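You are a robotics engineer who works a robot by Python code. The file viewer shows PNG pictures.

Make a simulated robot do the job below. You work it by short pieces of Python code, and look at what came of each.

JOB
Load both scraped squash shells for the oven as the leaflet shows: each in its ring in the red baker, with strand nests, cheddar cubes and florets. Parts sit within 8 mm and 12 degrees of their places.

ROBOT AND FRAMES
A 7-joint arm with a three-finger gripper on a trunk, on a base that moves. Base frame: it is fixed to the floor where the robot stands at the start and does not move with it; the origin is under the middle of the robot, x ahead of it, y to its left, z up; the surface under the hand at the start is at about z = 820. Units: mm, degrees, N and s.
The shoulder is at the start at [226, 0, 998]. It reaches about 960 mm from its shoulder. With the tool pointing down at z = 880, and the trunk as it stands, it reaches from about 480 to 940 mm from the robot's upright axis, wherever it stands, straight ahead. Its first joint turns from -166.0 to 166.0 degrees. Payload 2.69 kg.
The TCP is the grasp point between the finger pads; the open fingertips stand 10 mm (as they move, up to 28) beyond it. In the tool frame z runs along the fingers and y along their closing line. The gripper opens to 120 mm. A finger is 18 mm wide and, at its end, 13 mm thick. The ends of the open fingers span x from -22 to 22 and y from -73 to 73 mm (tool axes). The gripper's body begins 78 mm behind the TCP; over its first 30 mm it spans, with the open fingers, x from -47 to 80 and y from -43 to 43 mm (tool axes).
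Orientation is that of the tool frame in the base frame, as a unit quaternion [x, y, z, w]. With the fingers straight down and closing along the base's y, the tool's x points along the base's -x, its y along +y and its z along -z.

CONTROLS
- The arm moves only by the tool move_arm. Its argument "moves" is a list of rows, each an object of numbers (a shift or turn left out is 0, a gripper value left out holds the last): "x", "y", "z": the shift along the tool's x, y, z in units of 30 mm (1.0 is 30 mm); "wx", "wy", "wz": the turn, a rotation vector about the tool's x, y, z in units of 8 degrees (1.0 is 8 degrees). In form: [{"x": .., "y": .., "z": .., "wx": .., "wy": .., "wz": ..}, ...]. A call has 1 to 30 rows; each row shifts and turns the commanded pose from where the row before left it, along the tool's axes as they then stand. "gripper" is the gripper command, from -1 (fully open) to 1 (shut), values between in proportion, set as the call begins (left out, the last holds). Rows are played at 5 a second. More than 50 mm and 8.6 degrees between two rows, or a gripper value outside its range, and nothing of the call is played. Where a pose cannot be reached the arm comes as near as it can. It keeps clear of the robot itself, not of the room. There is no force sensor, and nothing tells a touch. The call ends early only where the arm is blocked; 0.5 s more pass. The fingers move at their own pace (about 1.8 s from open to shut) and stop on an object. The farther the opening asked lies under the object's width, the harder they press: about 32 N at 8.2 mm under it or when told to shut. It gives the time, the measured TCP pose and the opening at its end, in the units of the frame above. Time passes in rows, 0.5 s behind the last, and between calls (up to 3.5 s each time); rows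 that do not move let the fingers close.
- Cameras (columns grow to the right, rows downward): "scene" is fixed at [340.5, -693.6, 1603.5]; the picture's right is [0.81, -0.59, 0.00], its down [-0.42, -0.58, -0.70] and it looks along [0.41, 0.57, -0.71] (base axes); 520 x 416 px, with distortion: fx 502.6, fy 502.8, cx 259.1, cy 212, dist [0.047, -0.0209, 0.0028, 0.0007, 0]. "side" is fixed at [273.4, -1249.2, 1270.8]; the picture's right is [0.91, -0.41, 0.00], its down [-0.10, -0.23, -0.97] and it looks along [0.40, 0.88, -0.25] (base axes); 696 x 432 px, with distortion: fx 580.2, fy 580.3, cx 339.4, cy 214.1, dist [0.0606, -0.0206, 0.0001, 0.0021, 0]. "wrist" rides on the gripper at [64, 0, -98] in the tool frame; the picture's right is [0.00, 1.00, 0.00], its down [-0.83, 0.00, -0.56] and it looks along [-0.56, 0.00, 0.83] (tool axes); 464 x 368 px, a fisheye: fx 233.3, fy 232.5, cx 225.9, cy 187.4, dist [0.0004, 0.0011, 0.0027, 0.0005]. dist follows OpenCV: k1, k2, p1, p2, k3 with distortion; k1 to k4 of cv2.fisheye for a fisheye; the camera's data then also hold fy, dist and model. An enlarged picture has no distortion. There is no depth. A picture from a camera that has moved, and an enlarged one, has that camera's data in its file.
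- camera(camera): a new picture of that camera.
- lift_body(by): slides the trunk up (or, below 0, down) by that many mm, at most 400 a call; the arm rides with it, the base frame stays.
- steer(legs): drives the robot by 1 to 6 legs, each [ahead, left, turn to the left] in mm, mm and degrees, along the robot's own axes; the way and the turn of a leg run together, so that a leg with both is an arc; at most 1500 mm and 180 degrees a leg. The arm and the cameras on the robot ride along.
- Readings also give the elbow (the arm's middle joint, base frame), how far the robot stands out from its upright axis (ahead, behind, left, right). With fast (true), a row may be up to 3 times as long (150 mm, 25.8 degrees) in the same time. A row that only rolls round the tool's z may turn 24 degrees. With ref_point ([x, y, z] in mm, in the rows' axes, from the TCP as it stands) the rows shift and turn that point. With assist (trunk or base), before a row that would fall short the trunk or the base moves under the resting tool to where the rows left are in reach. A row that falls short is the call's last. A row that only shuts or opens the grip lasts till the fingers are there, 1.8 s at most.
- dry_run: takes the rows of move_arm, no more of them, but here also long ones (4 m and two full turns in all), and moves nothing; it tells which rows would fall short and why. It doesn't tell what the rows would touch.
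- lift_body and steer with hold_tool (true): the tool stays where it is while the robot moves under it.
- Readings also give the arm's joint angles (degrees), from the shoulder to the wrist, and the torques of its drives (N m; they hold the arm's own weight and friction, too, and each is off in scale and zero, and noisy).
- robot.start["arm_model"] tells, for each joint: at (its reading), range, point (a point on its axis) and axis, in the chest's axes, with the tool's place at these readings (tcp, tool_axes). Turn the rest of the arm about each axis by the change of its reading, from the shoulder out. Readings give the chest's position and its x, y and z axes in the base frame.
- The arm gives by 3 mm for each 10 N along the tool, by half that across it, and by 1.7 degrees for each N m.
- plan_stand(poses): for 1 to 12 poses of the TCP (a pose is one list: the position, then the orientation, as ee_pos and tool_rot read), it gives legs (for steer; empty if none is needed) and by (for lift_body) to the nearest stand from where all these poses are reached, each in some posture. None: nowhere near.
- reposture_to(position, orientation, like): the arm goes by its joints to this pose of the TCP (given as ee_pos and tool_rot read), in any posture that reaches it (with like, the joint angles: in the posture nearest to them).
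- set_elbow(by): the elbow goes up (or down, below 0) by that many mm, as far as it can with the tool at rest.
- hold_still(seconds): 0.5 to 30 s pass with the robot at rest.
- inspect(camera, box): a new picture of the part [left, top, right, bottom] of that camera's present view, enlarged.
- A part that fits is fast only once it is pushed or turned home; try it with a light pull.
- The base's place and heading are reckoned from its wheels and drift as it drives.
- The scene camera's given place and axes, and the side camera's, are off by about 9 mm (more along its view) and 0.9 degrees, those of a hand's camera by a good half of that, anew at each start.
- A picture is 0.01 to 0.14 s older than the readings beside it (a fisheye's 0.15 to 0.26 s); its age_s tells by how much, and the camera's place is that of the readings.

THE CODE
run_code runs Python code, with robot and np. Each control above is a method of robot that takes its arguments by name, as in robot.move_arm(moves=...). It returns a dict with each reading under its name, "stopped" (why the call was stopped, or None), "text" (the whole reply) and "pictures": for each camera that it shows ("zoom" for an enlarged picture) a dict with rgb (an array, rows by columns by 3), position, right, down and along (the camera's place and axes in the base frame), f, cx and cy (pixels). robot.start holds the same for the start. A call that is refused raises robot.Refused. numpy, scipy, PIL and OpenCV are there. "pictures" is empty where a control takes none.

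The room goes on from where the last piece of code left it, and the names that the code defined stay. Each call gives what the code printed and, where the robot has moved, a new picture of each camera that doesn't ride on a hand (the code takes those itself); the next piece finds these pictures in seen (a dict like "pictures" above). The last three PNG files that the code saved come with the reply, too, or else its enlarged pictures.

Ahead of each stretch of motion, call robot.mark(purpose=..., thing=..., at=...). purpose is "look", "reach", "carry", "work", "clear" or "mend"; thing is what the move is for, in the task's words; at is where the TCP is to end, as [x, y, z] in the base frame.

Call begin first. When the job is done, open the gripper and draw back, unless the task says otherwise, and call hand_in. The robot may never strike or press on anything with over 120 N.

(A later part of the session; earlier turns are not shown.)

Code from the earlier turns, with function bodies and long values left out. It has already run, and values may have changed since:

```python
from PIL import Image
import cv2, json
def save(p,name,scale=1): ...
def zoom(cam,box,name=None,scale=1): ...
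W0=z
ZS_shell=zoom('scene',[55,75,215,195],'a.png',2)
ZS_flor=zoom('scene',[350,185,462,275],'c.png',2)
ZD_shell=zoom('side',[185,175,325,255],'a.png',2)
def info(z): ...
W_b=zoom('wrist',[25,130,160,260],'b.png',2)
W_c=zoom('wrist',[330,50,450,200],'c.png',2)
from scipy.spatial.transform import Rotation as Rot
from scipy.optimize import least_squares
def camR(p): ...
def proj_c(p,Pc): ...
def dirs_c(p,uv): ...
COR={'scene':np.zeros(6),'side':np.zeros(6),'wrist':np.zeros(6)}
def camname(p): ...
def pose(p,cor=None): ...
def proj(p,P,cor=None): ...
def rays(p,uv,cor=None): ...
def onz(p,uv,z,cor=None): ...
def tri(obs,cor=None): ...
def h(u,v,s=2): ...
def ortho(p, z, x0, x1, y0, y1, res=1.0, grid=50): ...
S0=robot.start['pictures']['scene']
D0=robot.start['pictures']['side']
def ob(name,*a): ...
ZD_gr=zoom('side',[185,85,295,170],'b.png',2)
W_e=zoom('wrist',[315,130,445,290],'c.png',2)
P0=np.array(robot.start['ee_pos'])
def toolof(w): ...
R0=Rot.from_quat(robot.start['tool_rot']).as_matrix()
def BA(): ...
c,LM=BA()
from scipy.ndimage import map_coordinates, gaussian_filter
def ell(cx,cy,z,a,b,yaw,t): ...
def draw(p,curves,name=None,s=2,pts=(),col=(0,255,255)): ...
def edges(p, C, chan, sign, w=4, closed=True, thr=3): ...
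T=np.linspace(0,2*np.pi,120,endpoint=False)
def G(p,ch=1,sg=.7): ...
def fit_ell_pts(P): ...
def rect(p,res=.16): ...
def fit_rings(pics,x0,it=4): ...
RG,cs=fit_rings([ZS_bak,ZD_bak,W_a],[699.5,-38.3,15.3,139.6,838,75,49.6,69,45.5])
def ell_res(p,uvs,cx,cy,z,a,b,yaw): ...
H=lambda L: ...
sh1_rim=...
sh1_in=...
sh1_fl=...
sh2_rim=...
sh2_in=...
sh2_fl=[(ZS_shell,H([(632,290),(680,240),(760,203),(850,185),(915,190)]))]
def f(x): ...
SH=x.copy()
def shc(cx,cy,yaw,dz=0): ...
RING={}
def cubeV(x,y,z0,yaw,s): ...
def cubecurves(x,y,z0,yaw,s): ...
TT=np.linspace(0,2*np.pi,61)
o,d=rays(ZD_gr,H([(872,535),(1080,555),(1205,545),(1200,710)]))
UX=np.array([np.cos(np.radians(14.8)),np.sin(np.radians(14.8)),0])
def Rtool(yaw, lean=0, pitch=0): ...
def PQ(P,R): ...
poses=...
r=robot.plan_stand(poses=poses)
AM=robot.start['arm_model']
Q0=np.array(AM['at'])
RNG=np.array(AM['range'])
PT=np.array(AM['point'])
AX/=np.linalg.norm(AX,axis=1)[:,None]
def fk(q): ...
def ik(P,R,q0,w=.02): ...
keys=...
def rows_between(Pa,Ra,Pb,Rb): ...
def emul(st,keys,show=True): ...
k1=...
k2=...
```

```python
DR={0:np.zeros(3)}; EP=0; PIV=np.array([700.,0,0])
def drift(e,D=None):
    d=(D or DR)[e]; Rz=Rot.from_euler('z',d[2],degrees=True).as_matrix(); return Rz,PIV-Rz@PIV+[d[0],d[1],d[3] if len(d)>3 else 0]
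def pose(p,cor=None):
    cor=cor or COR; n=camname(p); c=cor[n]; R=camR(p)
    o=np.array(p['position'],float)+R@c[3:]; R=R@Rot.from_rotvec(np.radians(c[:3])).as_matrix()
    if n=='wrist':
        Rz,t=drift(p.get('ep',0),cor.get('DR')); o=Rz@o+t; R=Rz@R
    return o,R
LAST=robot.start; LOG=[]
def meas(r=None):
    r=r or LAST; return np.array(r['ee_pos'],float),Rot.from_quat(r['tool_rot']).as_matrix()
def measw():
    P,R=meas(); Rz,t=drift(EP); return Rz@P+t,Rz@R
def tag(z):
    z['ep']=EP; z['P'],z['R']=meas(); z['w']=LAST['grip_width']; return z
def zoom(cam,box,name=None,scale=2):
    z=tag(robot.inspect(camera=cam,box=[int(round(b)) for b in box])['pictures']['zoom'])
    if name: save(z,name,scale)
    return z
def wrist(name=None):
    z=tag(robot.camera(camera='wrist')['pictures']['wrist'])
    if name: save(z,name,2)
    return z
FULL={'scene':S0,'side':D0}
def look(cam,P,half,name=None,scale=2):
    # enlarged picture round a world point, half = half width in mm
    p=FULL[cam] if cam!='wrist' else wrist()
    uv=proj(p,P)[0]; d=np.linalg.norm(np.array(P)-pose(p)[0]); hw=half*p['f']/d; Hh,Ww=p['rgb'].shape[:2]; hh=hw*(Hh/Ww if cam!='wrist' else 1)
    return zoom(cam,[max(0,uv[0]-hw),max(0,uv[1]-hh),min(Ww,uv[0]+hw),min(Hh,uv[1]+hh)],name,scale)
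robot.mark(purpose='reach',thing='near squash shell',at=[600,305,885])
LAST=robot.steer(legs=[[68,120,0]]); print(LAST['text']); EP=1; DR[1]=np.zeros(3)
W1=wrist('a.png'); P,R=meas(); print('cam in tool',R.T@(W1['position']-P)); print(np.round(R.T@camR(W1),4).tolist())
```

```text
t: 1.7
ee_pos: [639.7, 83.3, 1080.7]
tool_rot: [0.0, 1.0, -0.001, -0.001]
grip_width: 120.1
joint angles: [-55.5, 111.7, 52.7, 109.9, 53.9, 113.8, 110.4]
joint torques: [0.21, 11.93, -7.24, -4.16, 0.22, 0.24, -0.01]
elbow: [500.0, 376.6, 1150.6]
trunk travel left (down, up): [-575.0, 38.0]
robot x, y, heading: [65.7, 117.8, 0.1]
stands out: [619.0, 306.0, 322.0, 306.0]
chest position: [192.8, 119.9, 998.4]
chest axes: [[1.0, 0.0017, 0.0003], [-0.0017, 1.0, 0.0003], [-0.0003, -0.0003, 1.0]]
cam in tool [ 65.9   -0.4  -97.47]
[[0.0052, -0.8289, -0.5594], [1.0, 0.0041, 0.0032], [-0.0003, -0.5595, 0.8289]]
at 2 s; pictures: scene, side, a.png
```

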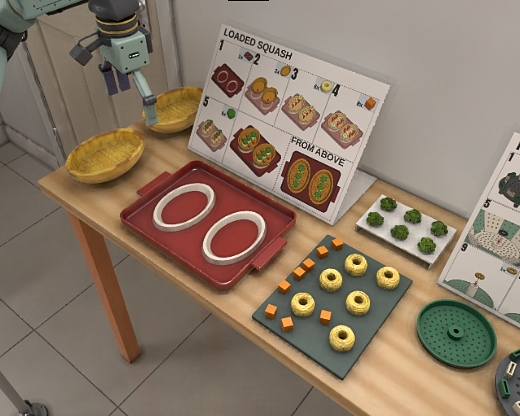

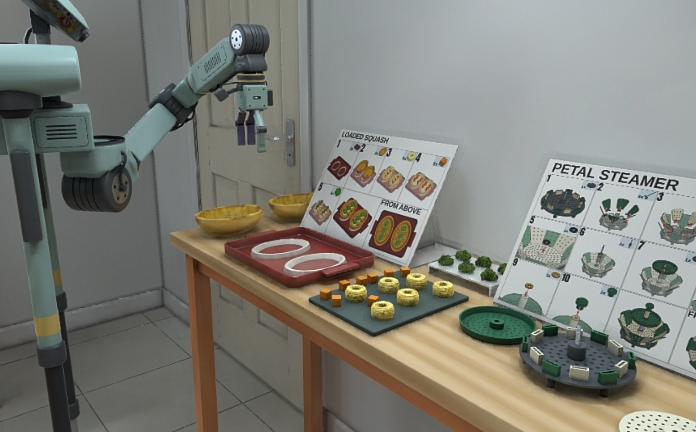

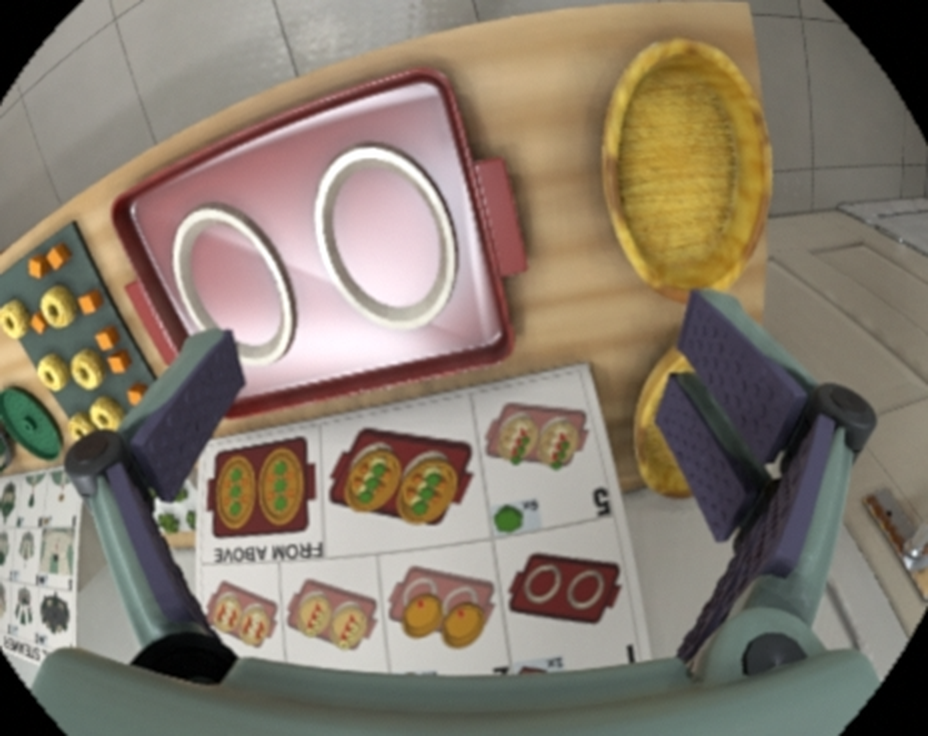

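```python
o,Rc=pose(W0); CT=R0.T@(o-P0); RCT=R0.T@Rc
SCREW=np.array([R0.T@(LM[n]-P0) for n in ['s1','s2','s3','s4']])
def pose(p,cor=None):
    cor=cor or COR; n=camname(p)
    if n=='wrist':
        P,R=p.get('T',(P0,R0)); return P+R@CT,R@RCT
    c=cor[n]; R=camR(p)
    return np.array(p['position'],float)+R@c[3:], R@Rot.from_rotvec(np.radians(c[:3])).as_matrix()
CUR=measw()   # best estimate of the tool in the world
def tag(z):
    z['T']=(CUR[0].copy(),CUR[1].copy()); z['w']=LAST['grip_width']; z['M']=meas(); return z
def find_screws(z,P,R):
    g=gaussian_filter(z['rgb'].astype(float).mean(2),.8); Wp=P+SCREW@R.T; uv=proj(z,Wp); s=z['f']/np.linalg.norm(Wp[0]-pose(z)[0])
    resp=(gaussian_filter(g,3.2*s)-gaussian_filter(g,1.3*s))/(gaussian_filter(g,3.2*s)+10)
    best=None; rr=int(9*s); D=np.mgrid[-rr:rr+1,-rr:rr+1].reshape(2,-1).T[:,::-1]
    Q=uv[None]+D[:,None]; v=map_coordinates(resp,[Q[...,1],Q[...,0]],order=1); sc=np.minimum(v,.22).sum(1)+.2*v.sum(1); k=sc.argmax(); out=[]
    for i,q in enumerate(Q[k]):
        Y,X=np.mgrid[0:g.shape[0],0:g.shape[1]]
        for it in range(3):
            r=np.hypot(X-q[0],Y-q[1]); bg=np.median(g[(r>3.2*s)&(r<4.2*s)]); w=np.clip((bg*.85-g)/(bg*.25),0,1)*(r<3.3*s)
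            if w.sum()<1: break
            q=np.array([(w*X).sum(),(w*Y).sum()])/w.sum()
        area=w.sum()/s/s
        if 5<area<26: out.append((i,q))
    return out
def locate(P=None,R=None,cams=('scene','side'),show=False,sr=.15):
    if P is None: P,R=CUR
    obs=[]
    for c in cams:
        z=look(c,P+R@[0,-43,-110],62); f=find_screws(z,P,R); obs+=[(z,i,q) for i,q in f]
        if show: 
            im=draw(z,[]); [cv2.drawMarker(im,(int(q[0]*2+.5),int(q[1]*2+.5)),(255,0,255),0,9) for i,q in f]; Image.fromarray(im).save(c+'.png')
    def f(x):
        Rx=Rot.from_rotvec(np.radians(x[3:])).as_matrix()@R; r=[]
        for z,i,q in obs:
            o,d=rays(z,q); r+=list(np.cross(d[0],P+x[:3]+Rx@SCREW[i]-o)/.25)
        return np.r_[r,x[3:]/sr,x[:3]/10]
    s=least_squares(f,np.zeros(6),loss='soft_l1'); x=s.x
    print('locate',[sum(camname(z)==c for z,_,_ in obs) for c in cams],'shift',x[:3],'rot',x[3:],'res',round(np.abs(s.fun[:-6]).max()*.25,2) if obs else None)
    return P+x[:3],Rot.from_rotvec(np.radians(x[3:])).as_matrix()@R
CUR=locate(show=True); print(CUR[0])
W1a=zoom('wrist',[70,25,275,200]); W1b=zoom('wrist',[280,5,410,160])
def ringcurves(which='LR'): return [(ell(*RING[k],RG[4],A,B,RG[2],T),sg) for k in which for A,B,sg in ((RG[5],RG[6],-1),(RG[7],RG[8],1))]
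def refine_wrist(z,curvef,chan,sp=3,sr=.15,w=5):
    P,R=z['T']; x=np.zeros(6)
    def zz(x): q=dict(z); q['T']=(P+x[:3],Rot.from_rotvec(np.radians(x[3:])).as_matrix()@R); return q
    for i in range(4):
        E=[edges(zz(x),C,chan,sg,w=w if i==0 else 2) for C,sg in curvef]
        s=least_squares(lambda x:np.r_[np.concatenate([((proj(zz(x),C)-q)*n).sum(1)[ok] for (C,sg),(q,n,ok) in zip(curvef,E)])/1.5,x[:3]/sp,x[3:]/sr],x,loss='cauchy',f_scale=1); x=s.x
    print('wrist fit',x,np.median(np.abs(s.fun))*1.5); return zz(x)['T']
refine_wrist(W1a,ringcurves('L'),G(W1a)); refine_wrist(W1a,ringcurves('LR'),G(W1a))
draw(W1b,shc(*SH[:3]),'a.png')
```

```text
locate [4, 4] shift [ 0.27  0.14 -1.93] rot [ 0.01 -0.03  0.  ] res 0.12
[ 639.97   83.44 1078.77]
wrist fit [-0.2   0.27  0.81  0.02  0.01  0.05] 0.09245688099870789
wrist fit [-0.14 -0.56  0.86  0.2   0.03  0.09] 0.09195787213228257
at 2 s; pictures: scene.png, side.png, a.png
```

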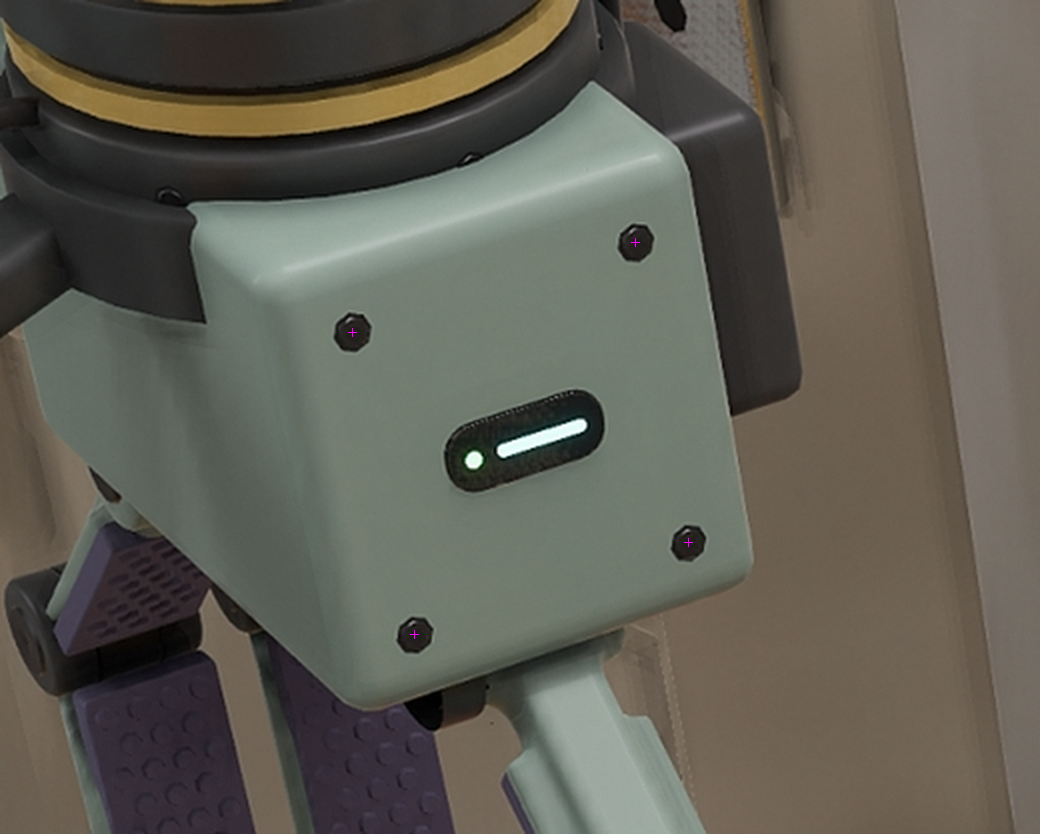

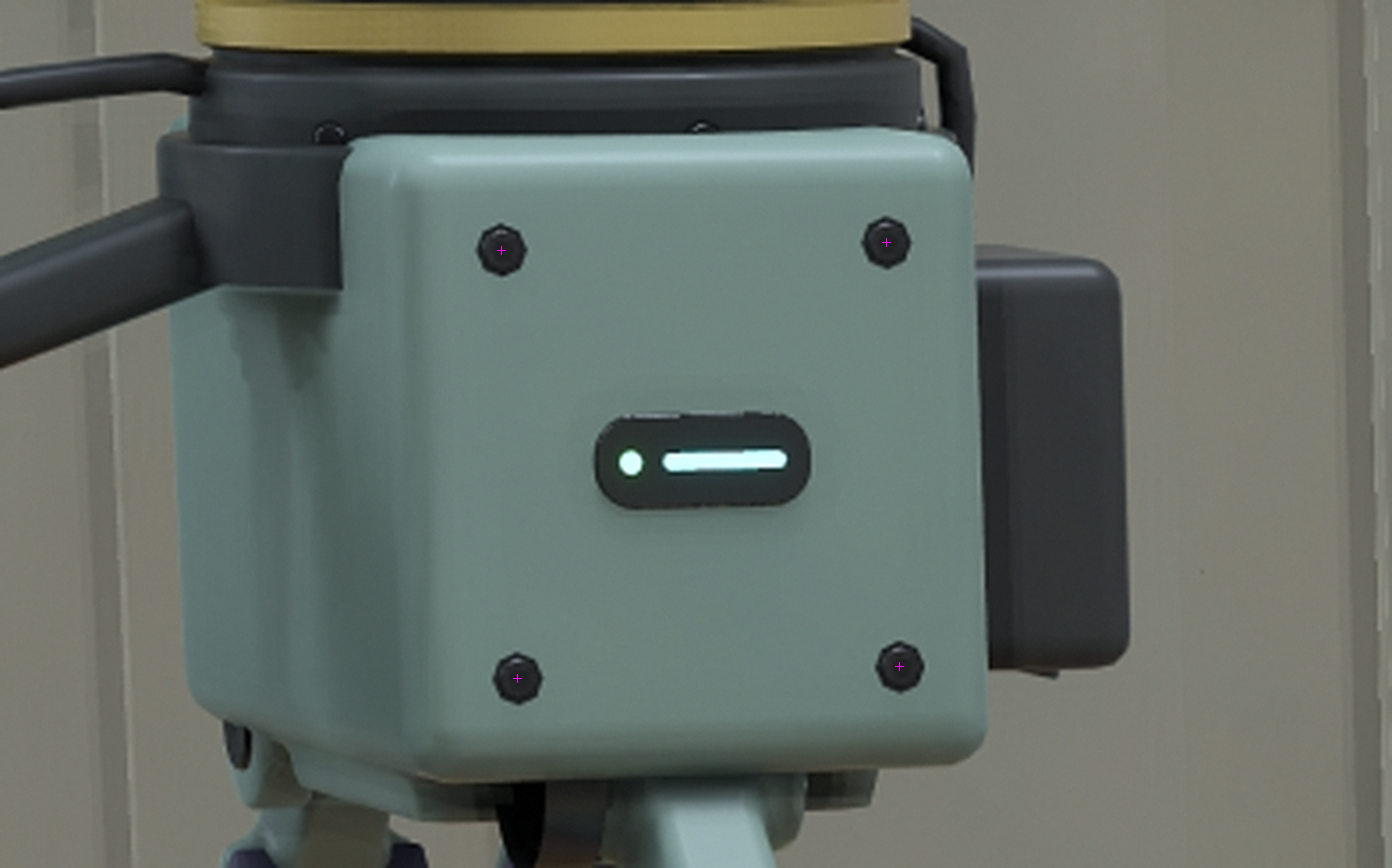

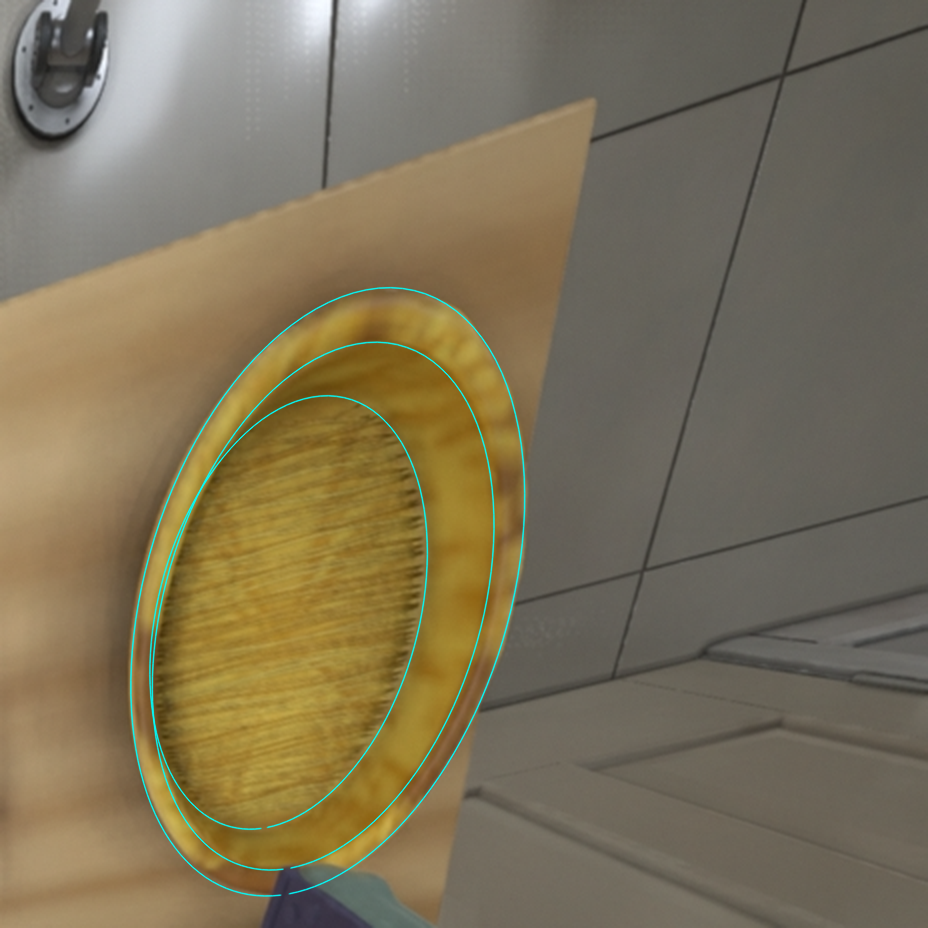

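```python
sil=H([(97,470),(120,522),(160,577),(220,615),(300,637),(400,640),(500,628),(600,595),(700,535),(757,460),(780,400)])
o,d=rays(ZD_shell,sil); Rz=Rot.from_euler('z',SH[2],degrees=True).as_matrix()
def f(x):
    S=np.array([97*x[0],65.4*x[0],x[2]]); oo=(o-[SH[0],SH[1],x[1]])@Rz/S; dd=d@Rz/S; dd/=np.linalg.norm(dd,axis=1)[:,None]
    return (np.linalg.norm(np.cross(dd,oo),axis=1)-1)*65
s=least_squares(f,[1,877,62]); print(s.x,s.fun)
for z in (877,872,867,862,857,852,840,834,825): print(z,round(65.4*s.x[0]*np.sqrt(max(0,1-((z-s.x[1])/s.x[2])**2)),1),round(50.7+7*(z-852)/25,1))
from scipy.spatial.transform import Slerp
CMD=(CUR[0].copy(),CUR[1].copy())
def gcmd(w): return float(np.clip(1-2*w/120.,-1,1))
def path(Pa,Ra,wps,vmax=42,acc=13,vend=5,blend=30,rot=(0.,1.),wmax=8.0):
    # wps: list of positions, last one with the final orientation; corners are rounded; returns poses, one per row
    pts=[np.array(Pa,float)]+[np.array(p,float) for p in wps[0]]; Rb=wps[1]; C=[pts[0]]
    for i in range(1,len(pts)-1):
        a,b,c=pts[i-1],pts[i],pts[i+1]; bl=blend[i-1] if hasattr(blend,'__len__') else blend
        la,lc=np.linalg.norm(a-b),np.linalg.norm(c-b); ra=min(bl,la*(.5 if i>1 else 1)); rc=min(bl,lc*(.5 if i<len(pts)-2 else 1))
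        p0=b+(a-b)/max(la,1e-6)*ra; p2=b+(c-b)/max(lc,1e-6)*rc
        C+=[(1-t)**2*p0+2*t*(1-t)*b+t*t*p2 for t in np.linspace(0,1,15)]
    C=np.array(C+[pts[-1]]); S=np.r_[0,np.cumsum(np.linalg.norm(np.diff(C,axis=0),axis=1)+1e-9)]; L=S[-1]
    rv=Rot.from_matrix(Ra.T@Rb).as_rotvec(); ang=np.degrees(np.linalg.norm(rv))
    for n in range(1,31):
        k=np.arange(n); v=np.minimum(vmax,np.minimum(acc*(k+1),vend+acc*(n-1-k)))
        if v.sum()<L and n<30: continue
        ss=np.cumsum(v)/v.sum()*L; u=np.clip((ss/L-rot[0])/(rot[1]-rot[0]),0,1)
        if np.abs(np.diff(np.r_[0,u])).max()*ang<=wmax: break
    return [(np.array([np.interp(s_,S,C[:,j]) for j in range(3)]),Ra@Rot.from_rotvec(rv*uu).as_matrix()) for s_,uu in zip(ss,u)]
def go(pts,R=None,w=None,loc=True,**kw):
    global LAST,CUR,CMD
    Pa,Ra=CUR; R=Ra if R is None else R
    ps=path(Pa,Ra,(pts,R),**kw); rows=[]; Pc,Rc=CMD
    for P,Rr in ps:
        rw=rows_between(Pa,Ra,P,Rr); rows.append(rw); Pc=Pc+Rc@(Ra.T@(P-Pa)); Rc=Rc@Ra.T@Rr; Pa,Ra=P,Rr
    a={'moves':rows}
    if w is not None: a['gripper']=gcmd(w)
    LAST=robot.move_arm(**a); CMD=(Pc,Rc); CUR=(Pa,Ra); report(len(rows),loc)
def report(n,loc=True):
    global CUR
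    P,R=meas(); print('rows',n,'t',LAST['t'],'stopped',LAST['stopped'],'w',LAST['grip_width'],'read-aim',P-CUR[0],np.degrees(Rot.from_matrix(R@CUR[1].T).as_rotvec()),'q',np.round(LAST['joint angles']),'trunk',LAST['trunk travel left (down, up)'][1])
    aim=CUR
    if LAST['stopped']: print(LAST['text']); CUR=meas()
    if loc:
        CUR=locate(); print('  at',CUR[0],'true-CMD',CUR[0]-CMD[0])
    LOG.append((aim,CUR,CMD,meas(),LAST['joint angles'],EP,loc))
def grip(w,loc=False):
    global LAST
    LAST=robot.move_arm(moves=[{'x':0.}],gripper=gcmd(w)); report(1,loc)
def hv(yaw): return np.array([np.cos(np.radians(yaw)),np.sin(np.radians(yaw)),0.])
Rg=Rtool(SH[2],15); tip=np.array([SH[0],SH[1],857.])+hv(SH[2]+90)*56.4; Pg=tip-Rg[:,2]*26.5; print(Pg)
pre=Pg-Rg[:,2]*50
print([p.round(0).tolist() for p,_ in path(*CUR,([pre-Rg[:,2]*70,pre],Rg),blend=70)])
```

```text
[  0.99 873.42  58.87] [ 0.72  0.09  1.54  2.1   1.48 -0.27 -0.8  -1.4  -1.13 -1.85 -0.75]
877 64.7 57.7
872 64.8 56.3
867 64.4 54.9
862 63.5 53.5
857 62.2 52.1
852 60.3 50.7
840 53.3 47.3
834 48.1 45.7
825 36.8 43.1
[599.29 303.81 882.6 ]
[[638.0, 95.0, 1075.0], [634.0, 117.0, 1068.0], [627.0, 150.0, 1057.0], [620.0, 186.0, 1046.0], [614.0, 222.0, 1034.0], [607.0, 258.0, 1023.0], [600.0, 293.0, 1008.0], [596.0, 317.0, 979.0], [596.0, 320.0, 952.0], [596.0, 317.0, 935.0], [596.0, 316.0, 931.0]]
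at 2 s; pictures: none, as the robot has not moved
```

```python
tip=np.array([SH[0],SH[1],856.])+hv(SH[2]+90)*56.9; Pg=tip-Rg[:,2]*26.5; pre=Pg-Rg[:,2]*45
robot.mark(purpose='reach',thing='near squash shell',at=Pg.round(0).tolist())
go([pre-Rg[:,2]*65,pre],Rg,w=40,blend=70)
Wt=look('wrist',CUR[0]+CUR[1]@[0,0,25],75,'a.png')
Dt=look('side',CUR[0]+CUR[1]@[0,0,10],95,'b.png'); St=look('scene',CUR[0]+CUR[1]@[0,0,10],80,'c.png')
```

```text
rows 11 t 4.1 stopped None w 39.7 read-aim [-0.5   1.65  1.34] [ 0.21 -0.04 -0.03] q [-102.   96.   68.  121.   61.   96.  143.] trunk 38.0
locate [4, 4] shift [ 0.49  2.85 -0.69] rot [ 0.02  0.   -0.02] res 0.22
  at [597.09 318.5  924.37] true-CMD [ 0.49  2.85 -0.69]
at 4 s; pictures: scene, side, a.png, b.png, c.png
```

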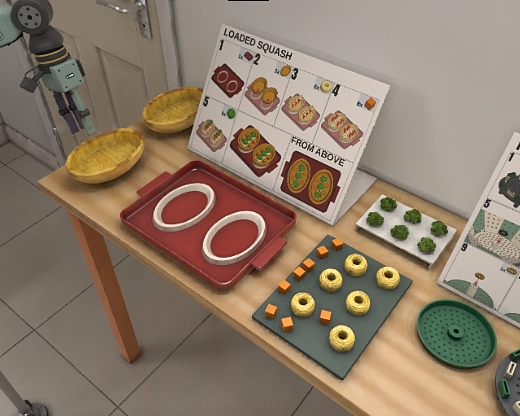

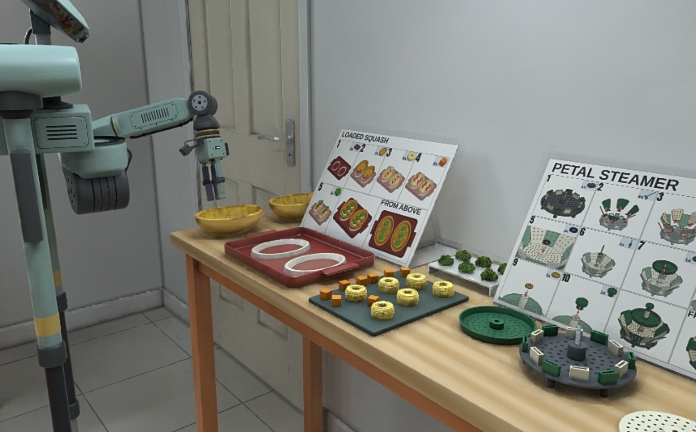

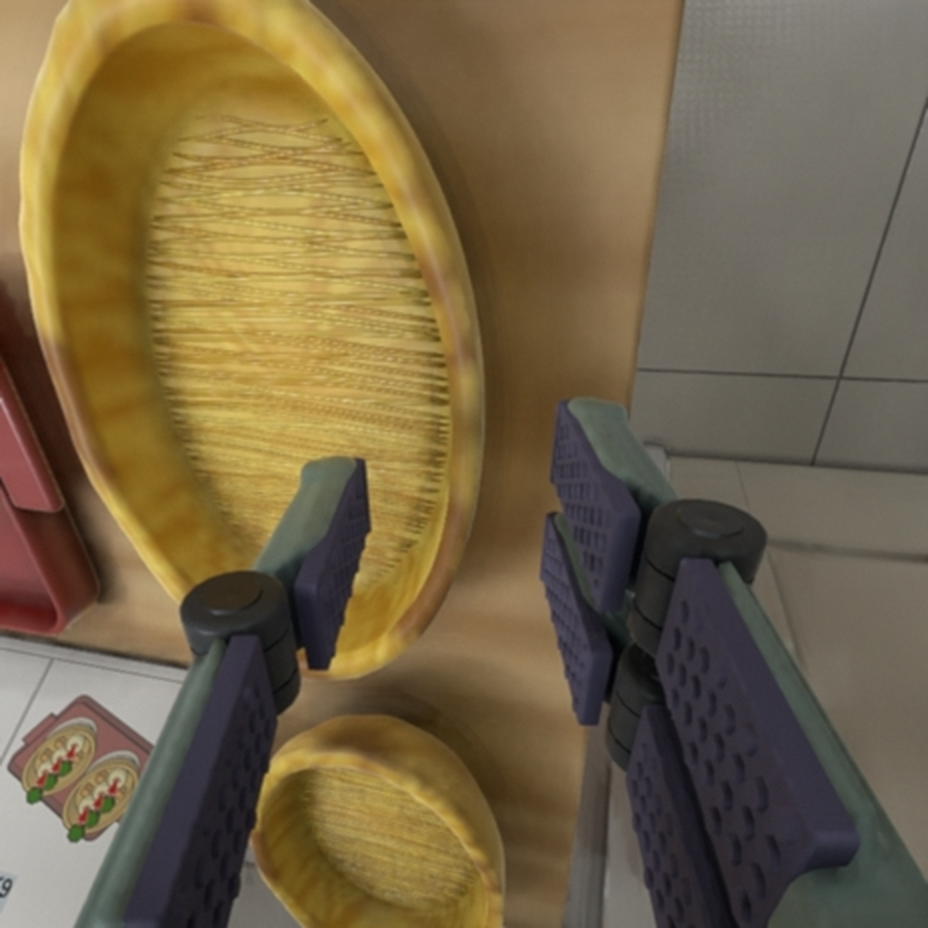

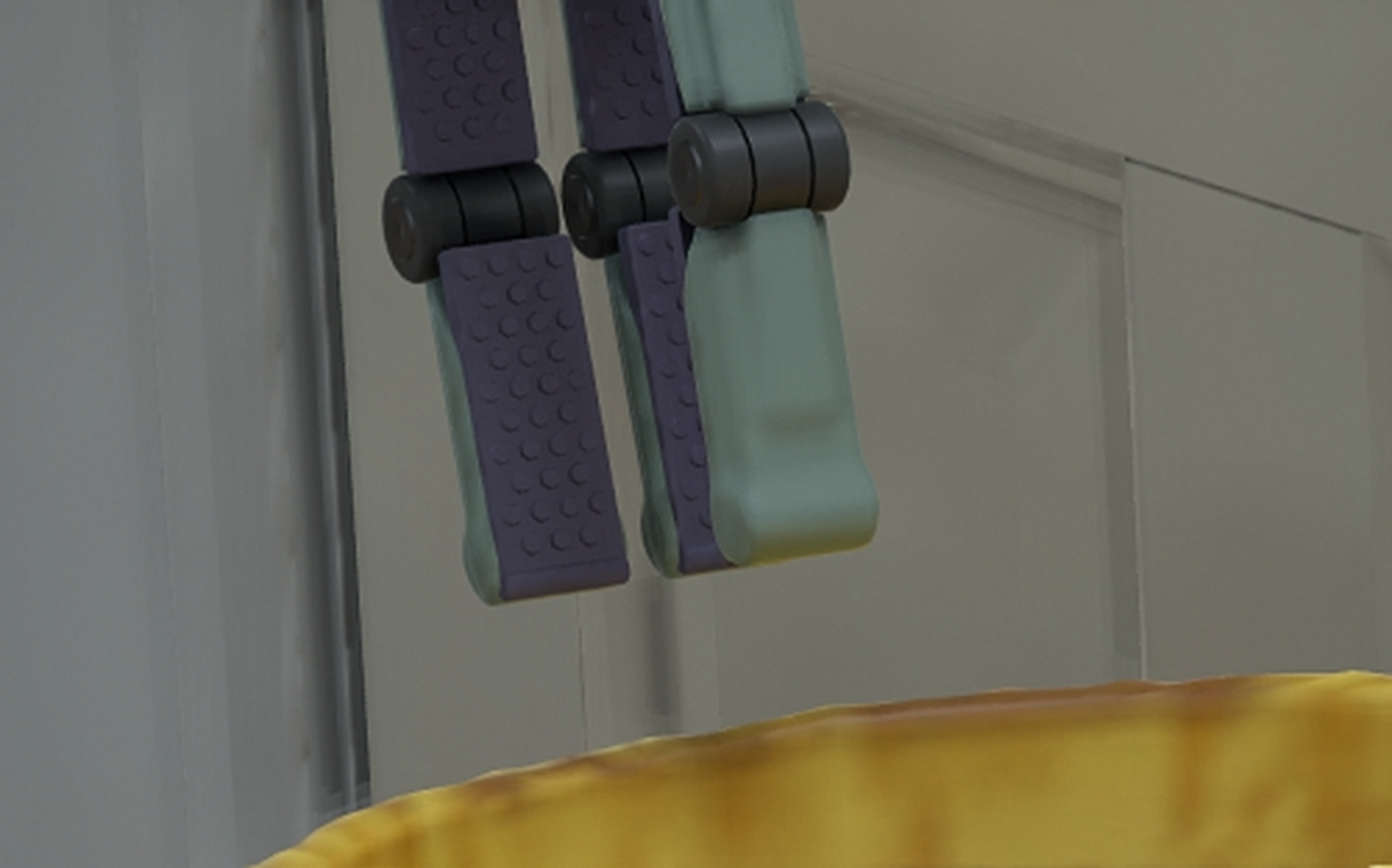

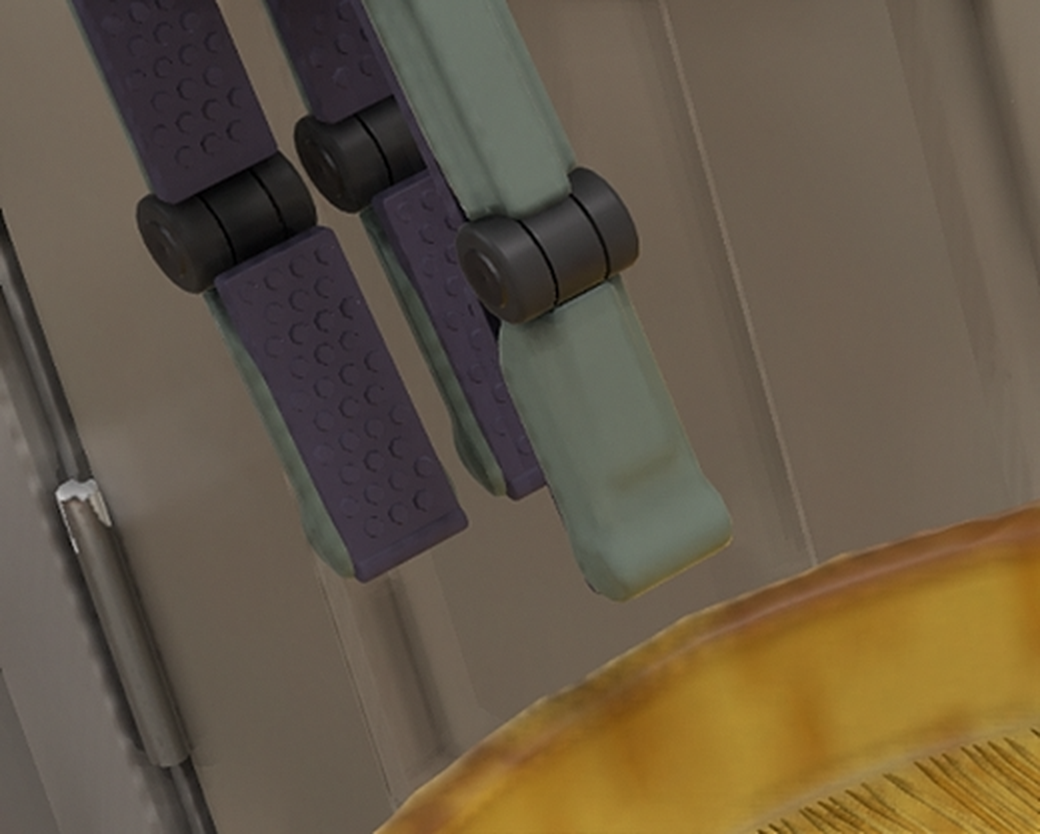

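```python
def intool(X,T=None): P,R=T or CUR; return (np.array(X)-P)@R
for n,o in {'A1':[(St,361,582),(Dt,503,600),(Wt,558,403)],'A2':[(St,467,526),(Dt,629,581),(Wt,551,478)],'B1':[(St,512,499),(Dt,681,572),(Wt,547,516)],'knA':[(St,163,243),(Dt,401,224),(Wt,708,521)],'knT':[(St,483,269),(Dt,686,168),(Wt,233,595)]}.items():
    X,e=tri([(p,h(u,v)) for p,u,v in o]); print(n,intool(X),[float(a) for a in e])
def wpt(z,uv,axis,val):
    d=dirs_c(z,h(*uv))[0]@RCT.T; return CT+d*(val-CT[axis])/d[axis]
print('open knuckle',wpt(W_e,(615,385),0,24.5),wpt(W_b,(228,613),0,11.5))
print('thumb tip',wpt(Wt,(365,462),0,8.9),wpt(Wt,(370,530),0,-8.9), 'A back',wpt(Wt,(627,410),0,22),'T back',wpt(Wt,(302,468),0,9))
draw(Wt,shc(*SH[:3])+shc(*SH[3:6]),'a.png')
Wu=look('wrist',[SH[3],SH[4],870],150); draw(Wu,shc(*SH[3:6]),'b.png')
```

```text
A1 [22.21 20.09 27.65] [0.3, 0.5, 0.8]
A2 [ 4.57 20.03 27.82] [0.1, 0.2, 0.1]
B1 [-3.71 20.17 27.42] [0.3, 0.5, 0.8]
knA [ 23.74  31.56 -24.25] [0.2, 0.4, 0.5]
knT [ 10.23 -32.49 -23.64] [0.5, 0.5, 0.9]
open knuckle [ 24.5   70.73 -41.68] [ 11.5  -71.5  -41.11]
thumb tip [  8.9  -19.85  26.16] [ -8.9  -20.27  27.91] A back [22.   32.41 22.39] T back [  9.   -32.44  22.8 ]
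at 4 s; pictures: a.png, b.png
```

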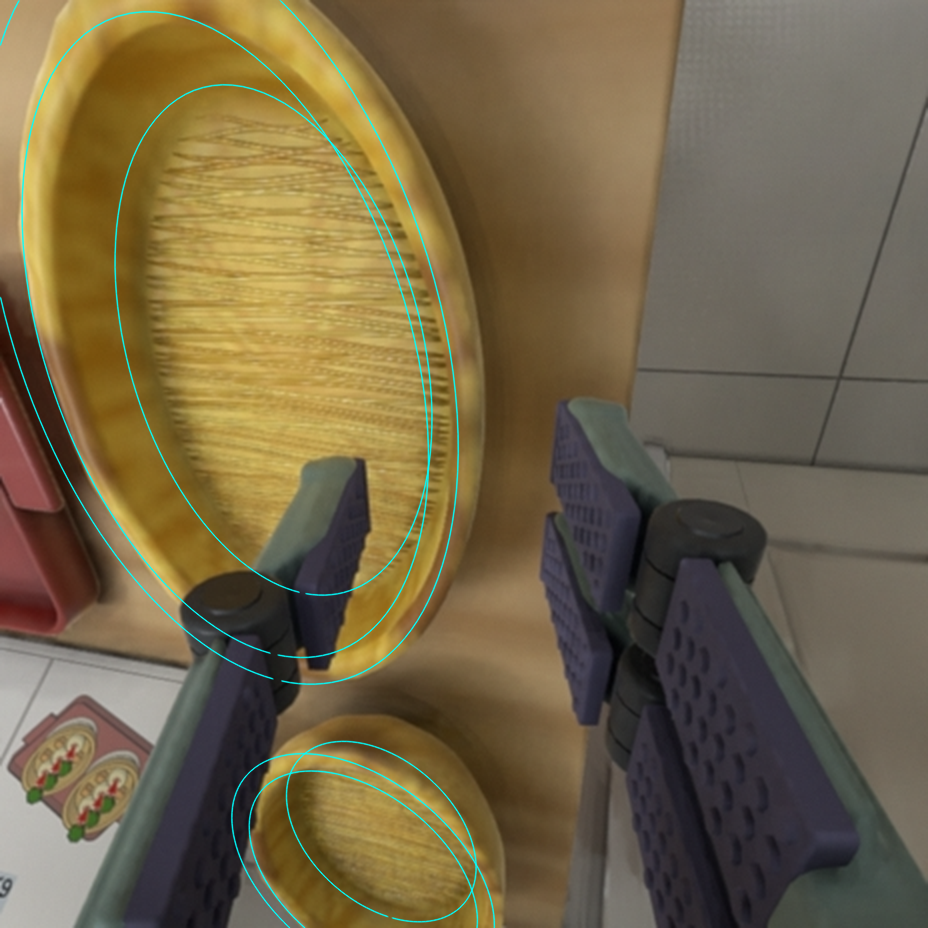

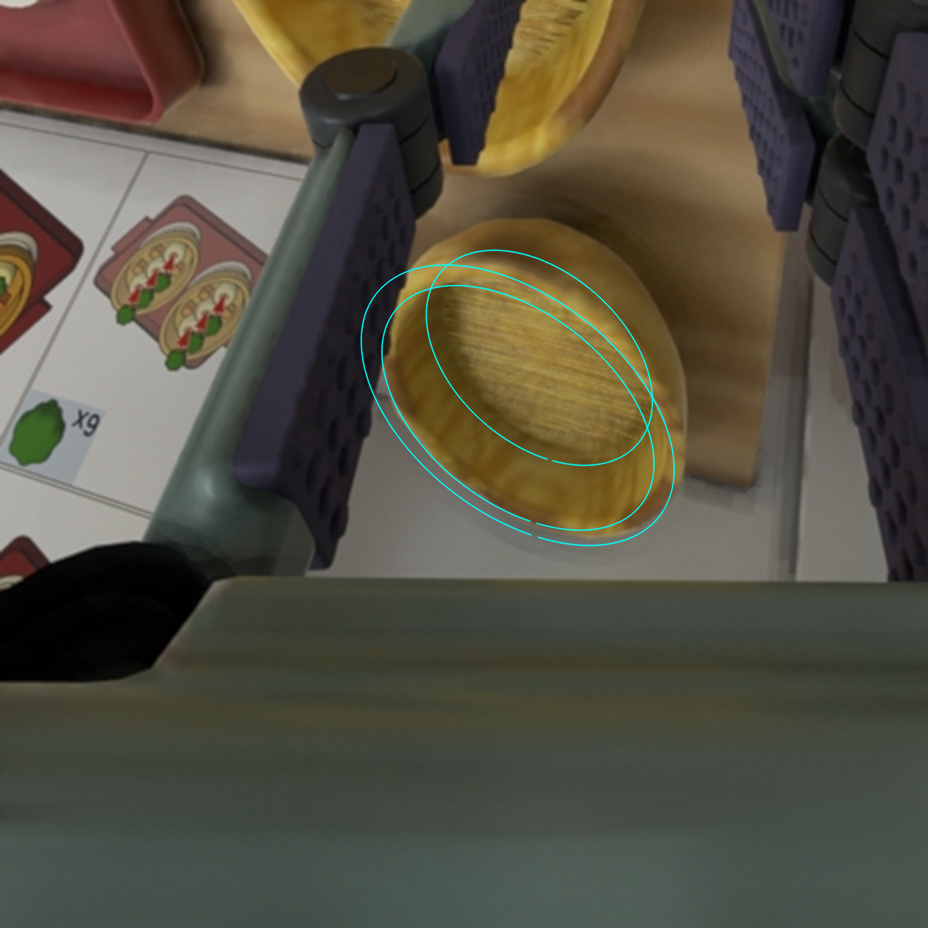

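```python
sh1_rim+=[(Wt,H([(20,210),(32,110),(55,15),(32,310),(60,410),(100,500),(150,570),(312,3),(370,70),(420,160),(462,255),(483,370),(478,480),(450,580),(410,645),(350,678)])),(W1b,H([(390,288),(460,308),(510,385),(525,500),(510,625),(465,745),(400,835),(250,892),(175,843),(132,700),(150,555),(200,435),(290,322)]))]
sh1_in+=[(Wt,H([(52,240),(62,130),(100,55),(170,22),(250,42),(310,85),(360,150),(410,240),(440,340),(450,420),(440,520),(400,610),(62,340),(100,450),(160,540)]))]
sh1_fl+=[(Wt,H([(142,250),(155,165),(200,105),(150,350),(180,450),(225,530)]))]
sh2_rim+=[(Wu,H([(388,345),(397,400),(440,465),(510,515),(590,535),(655,515),(683,460),(400,290)]))]
sh2_in+=[(Wu,H([(420,280),(470,266),(540,282),(610,330),(655,390),(668,450)]))]
def f(x):
    r=[]
    zr,zi,zf,a,b,ai,bi,af,bf=x[6:]
    for k,(A,B,C) in enumerate([(sh1_rim,sh1_in,sh1_fl),(sh2_rim,sh2_in,sh2_fl)]):
        cx,cy,yaw=x[3*k:3*k+3]
        for p,u in A: r+=list(ell_res(p,u,cx,cy,zr,a,b,yaw))
        for p,u in B: r+=list(ell_res(p,u,cx,cy,zi,ai,bi,yaw))
        for p,u in C: r+=list(ell_res(p,u,cx,cy,zf,af,bf,yaw))
    r+=[(a-97)/1,(b-65.4)/1,(ai-85.6)/1,(bi-58)/1,(af-75.4)/1,(bf-50.8)/1,(zr-zi)/1]
    return np.array(r)
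s=least_squares(f,SH+np.array([0,7,0,0,7,0,-5,-5,-5,0,0,0,0,0,0]),loss='soft_l1',diff_step=1e-4); x=s.x; print(x,np.abs(s.fun).mean(),np.abs(s.fun).max())
SH=x.copy(); cs=shc(*x[:3])+shc(*x[3:6])
S1=zoom('scene',[55,75,215,195]); draw(Wt,cs,'a.png'); draw(S1,cs,'b.png'); draw(ZD_shell,cs,'c.png')
```

```text
[613.76 246.59  12.71 834.53 317.12  13.66 872.47 872.11 849.02  97.72  65.67  85.29  57.49  75.69  48.99] 1.5851797144403255 8.2406093519584
at 4 s; pictures: a.png, b.png, c.png
```

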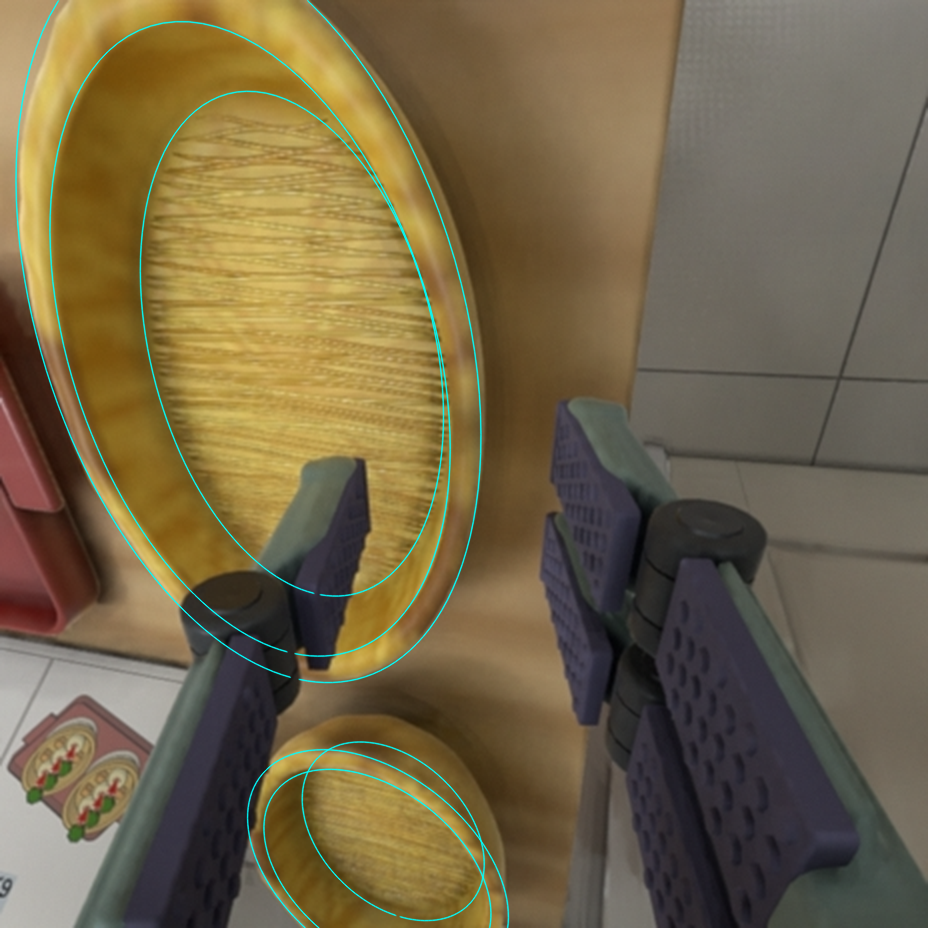

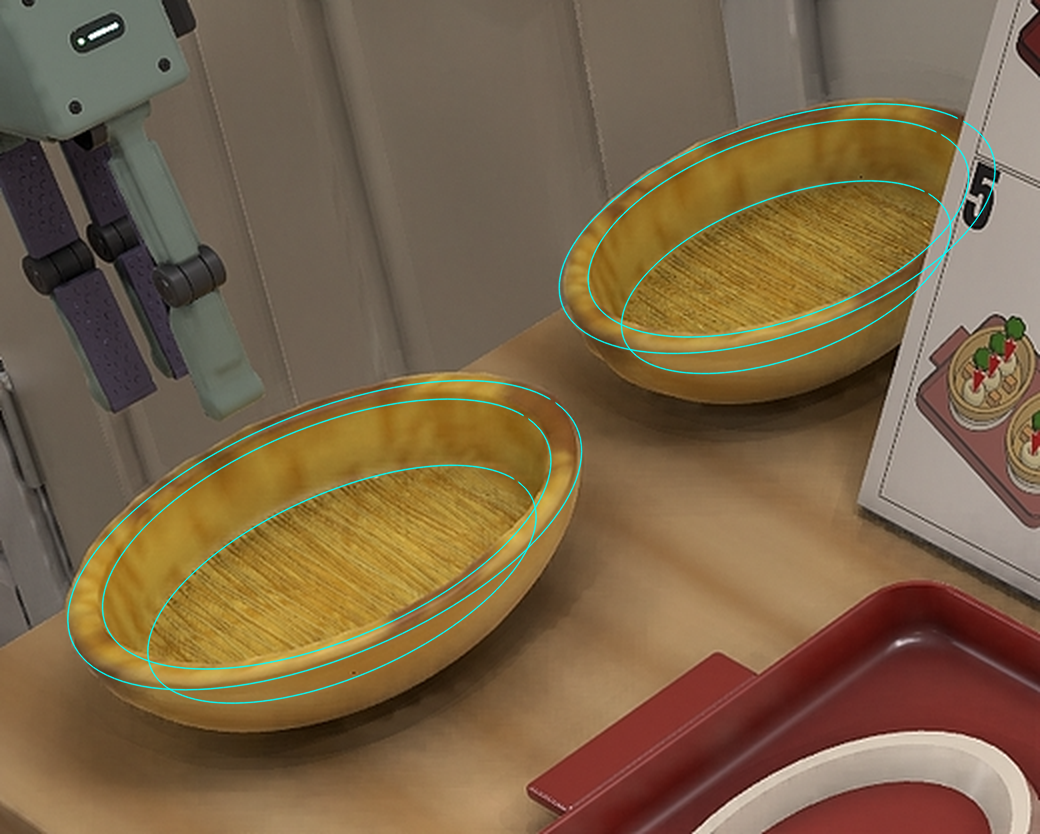

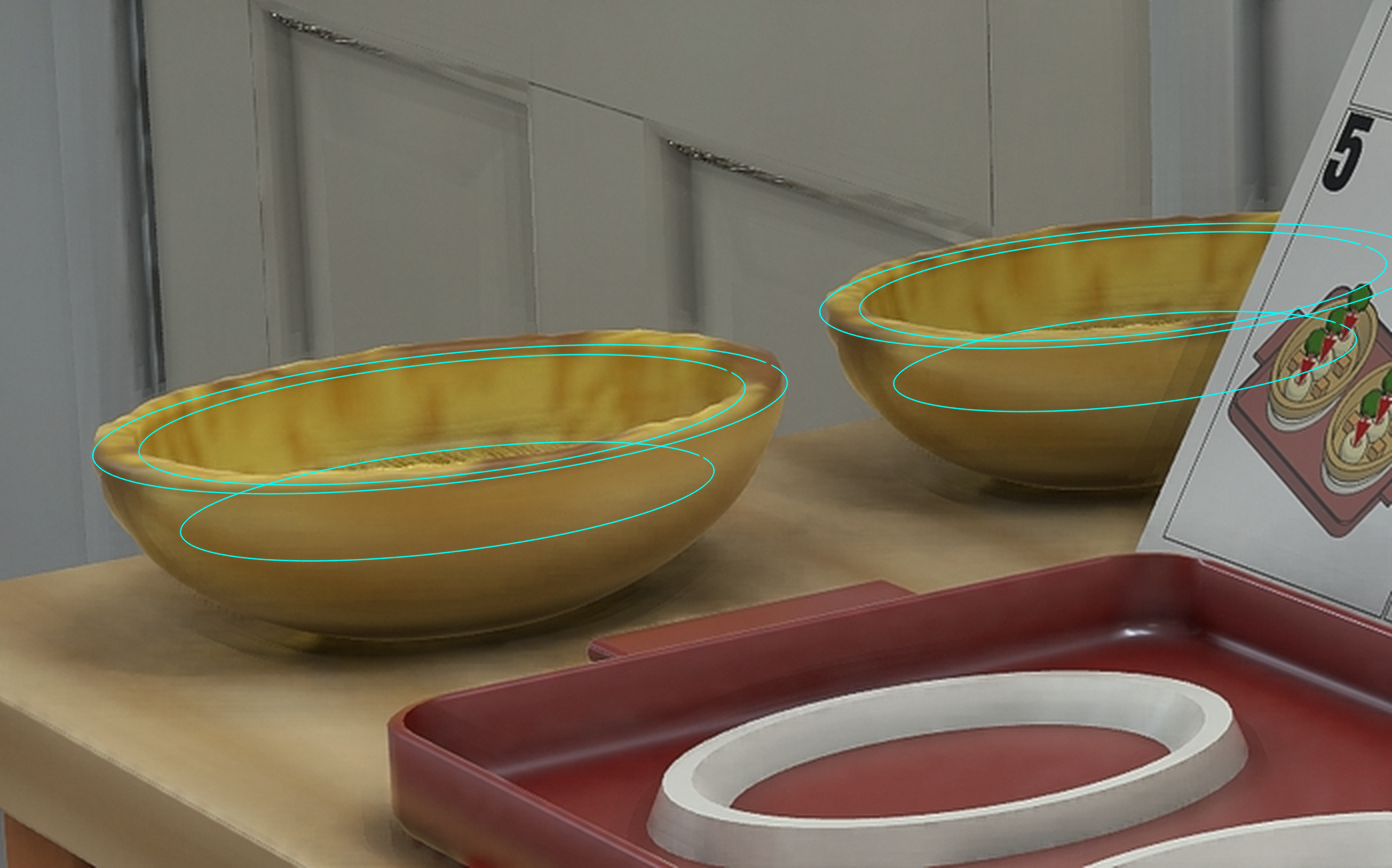

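```python
TF=np.linspace(0,2*np.pi,721)
def tube_res(p,uvs,C,r):
    o,d=rays(p,uvs); V=C-o; D=np.linalg.norm(np.cross(d[:,None,:],V[None]),axis=2); return D.min(1)-r
sh1_rim+=[(S1,H([(430,373),(350,385),(520,382),(570,410),(582,450)]))]
def f(x):
    r=[]; z,a,b,ai,bi,rad=x[6:]
    for k,(A,B) in enumerate([(sh1_rim,sh1_in),(sh2_rim,sh2_in)]):
        cx,cy,yaw=x[3*k:3*k+3]
        for p,u in A: r+=list(tube_res(p,u,ell(cx,cy,z,a-rad,b-rad,yaw,TF),rad))
        for p,u in B: r+=list(tube_res(p,u,ell(cx,cy,z,ai+rad,bi+rad,yaw,TF),rad))
    r+=[(a-97)/2,(b-65.4)/2,(ai-85.6)/2,(bi-58)/2,(rad-3.5)/.5]
    return np.array(r)
s=least_squares(f,[*SH[:6],872,97,65.4,85.6,58,3.5],loss='soft_l1',diff_step=1e-4); TB=s.x; print(TB,np.abs(s.fun).mean(),np.abs(s.fun).max())
def sweep(pa,pb,c,yaw,zs,hu=45,hw=22,res=.3,off=(0,0)):
    U,V=np.meshgrid(np.arange(-hu,hu,res)+off[0],np.arange(-hw,hw,res)+off[1]); out=[]
    for z in zs:
        P=np.array([c[0],c[1],z])+U.ravel()[:,None]*hv(yaw)+V.ravel()[:,None]*hv(yaw+90); I=[]
        for p in (pa,pb):
            uv=proj(p,P); g=map_coordinates(p['rgb'].astype(float).mean(2),[uv[:,1],uv[:,0]],order=1).reshape(U.shape); g=gaussian_filter(g,.5/res)-gaussian_filter(g,2.5/res); I.append((g-g.mean())/g.std())
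        out.append((I[0]*I[1]).mean())
    return np.array(out)
S1f=look('scene',[TB[0],TB[1],850],100); zs=np.arange(840,856,1.)
print(zs); print(sweep(Wt,W1b,TB[:2],TB[2],zs,35,18,off=(-15,8))); print(sweep(Wt,S1f,TB[:2],TB[2],zs,35,14,off=(-15,18)))
```

```text
[613.42 246.19  12.79 834.33 316.75  18.23 872.54  97.86  66.14  85.1   58.01   2.72] 0.8997714162959738 2.8956995532614553
[840. 841. 842. 843. 844. 845. 846. 847. 848. 849. 850. 851. 852. 853. 854. 855.]
[0.23 0.31 0.39 0.48 0.54 0.52 0.44 0.36 0.31 0.27 0.24 0.21 0.17 0.13 0.09 0.07]
[-0.12 -0.12 -0.09 -0.08 -0.04  0.06  0.24  0.4   0.43  0.32  0.21  0.14  0.09  0.07  0.04  0.04]
at 4 s; pictures: 054_zoom.png
```

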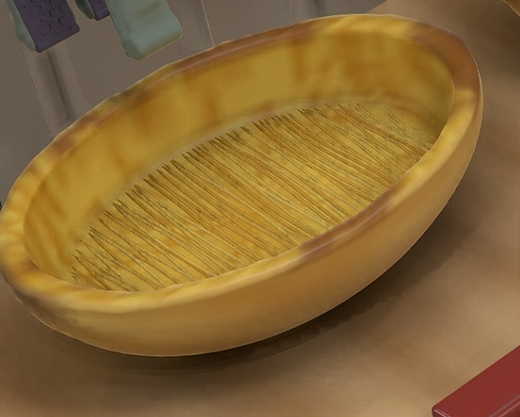

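```python
SH1=np.array([613.5,246.4,12.8]); Rg=Rtool(SH1[2],14.5)
tip=np.array([SH1[0],SH1[1],853.])+hv(SH1[2]+90)*57.1; Pg=tip-Rg[:,2]*26
robot.mark(purpose='reach',thing='near squash shell',at=Pg.round(0).tolist())
go([Pg],Rg)
Wt2=look('wrist',CUR[0]+CUR[1]@[0,0,25],75); draw(Wt2,[ell(*SH1[:2],872.5,97.5,66,SH1[2],TT),ell(*SH1[:2],847,75.4,50.8,SH1[2],TT)],'a.png'); print(Pg)
```

```text
rows 4 t 5.2 stopped None w 39.7 read-aim [-1.21 -1.63  2.03] [-0.16 -0.13 -0.06] q [-102.   94.   74.  125.   66.   92.  142.] trunk 38.0
locate [4, 4] shift [-0.1   0.06  0.72] rot [ 0.01 -0.03 -0.02] res 0.13
  at [599.31 308.49 878.89] true-CMD [0.39 2.93 0.03]
[599.41 308.43 878.17]
at 5 s; pictures: scene, side, a.png
```

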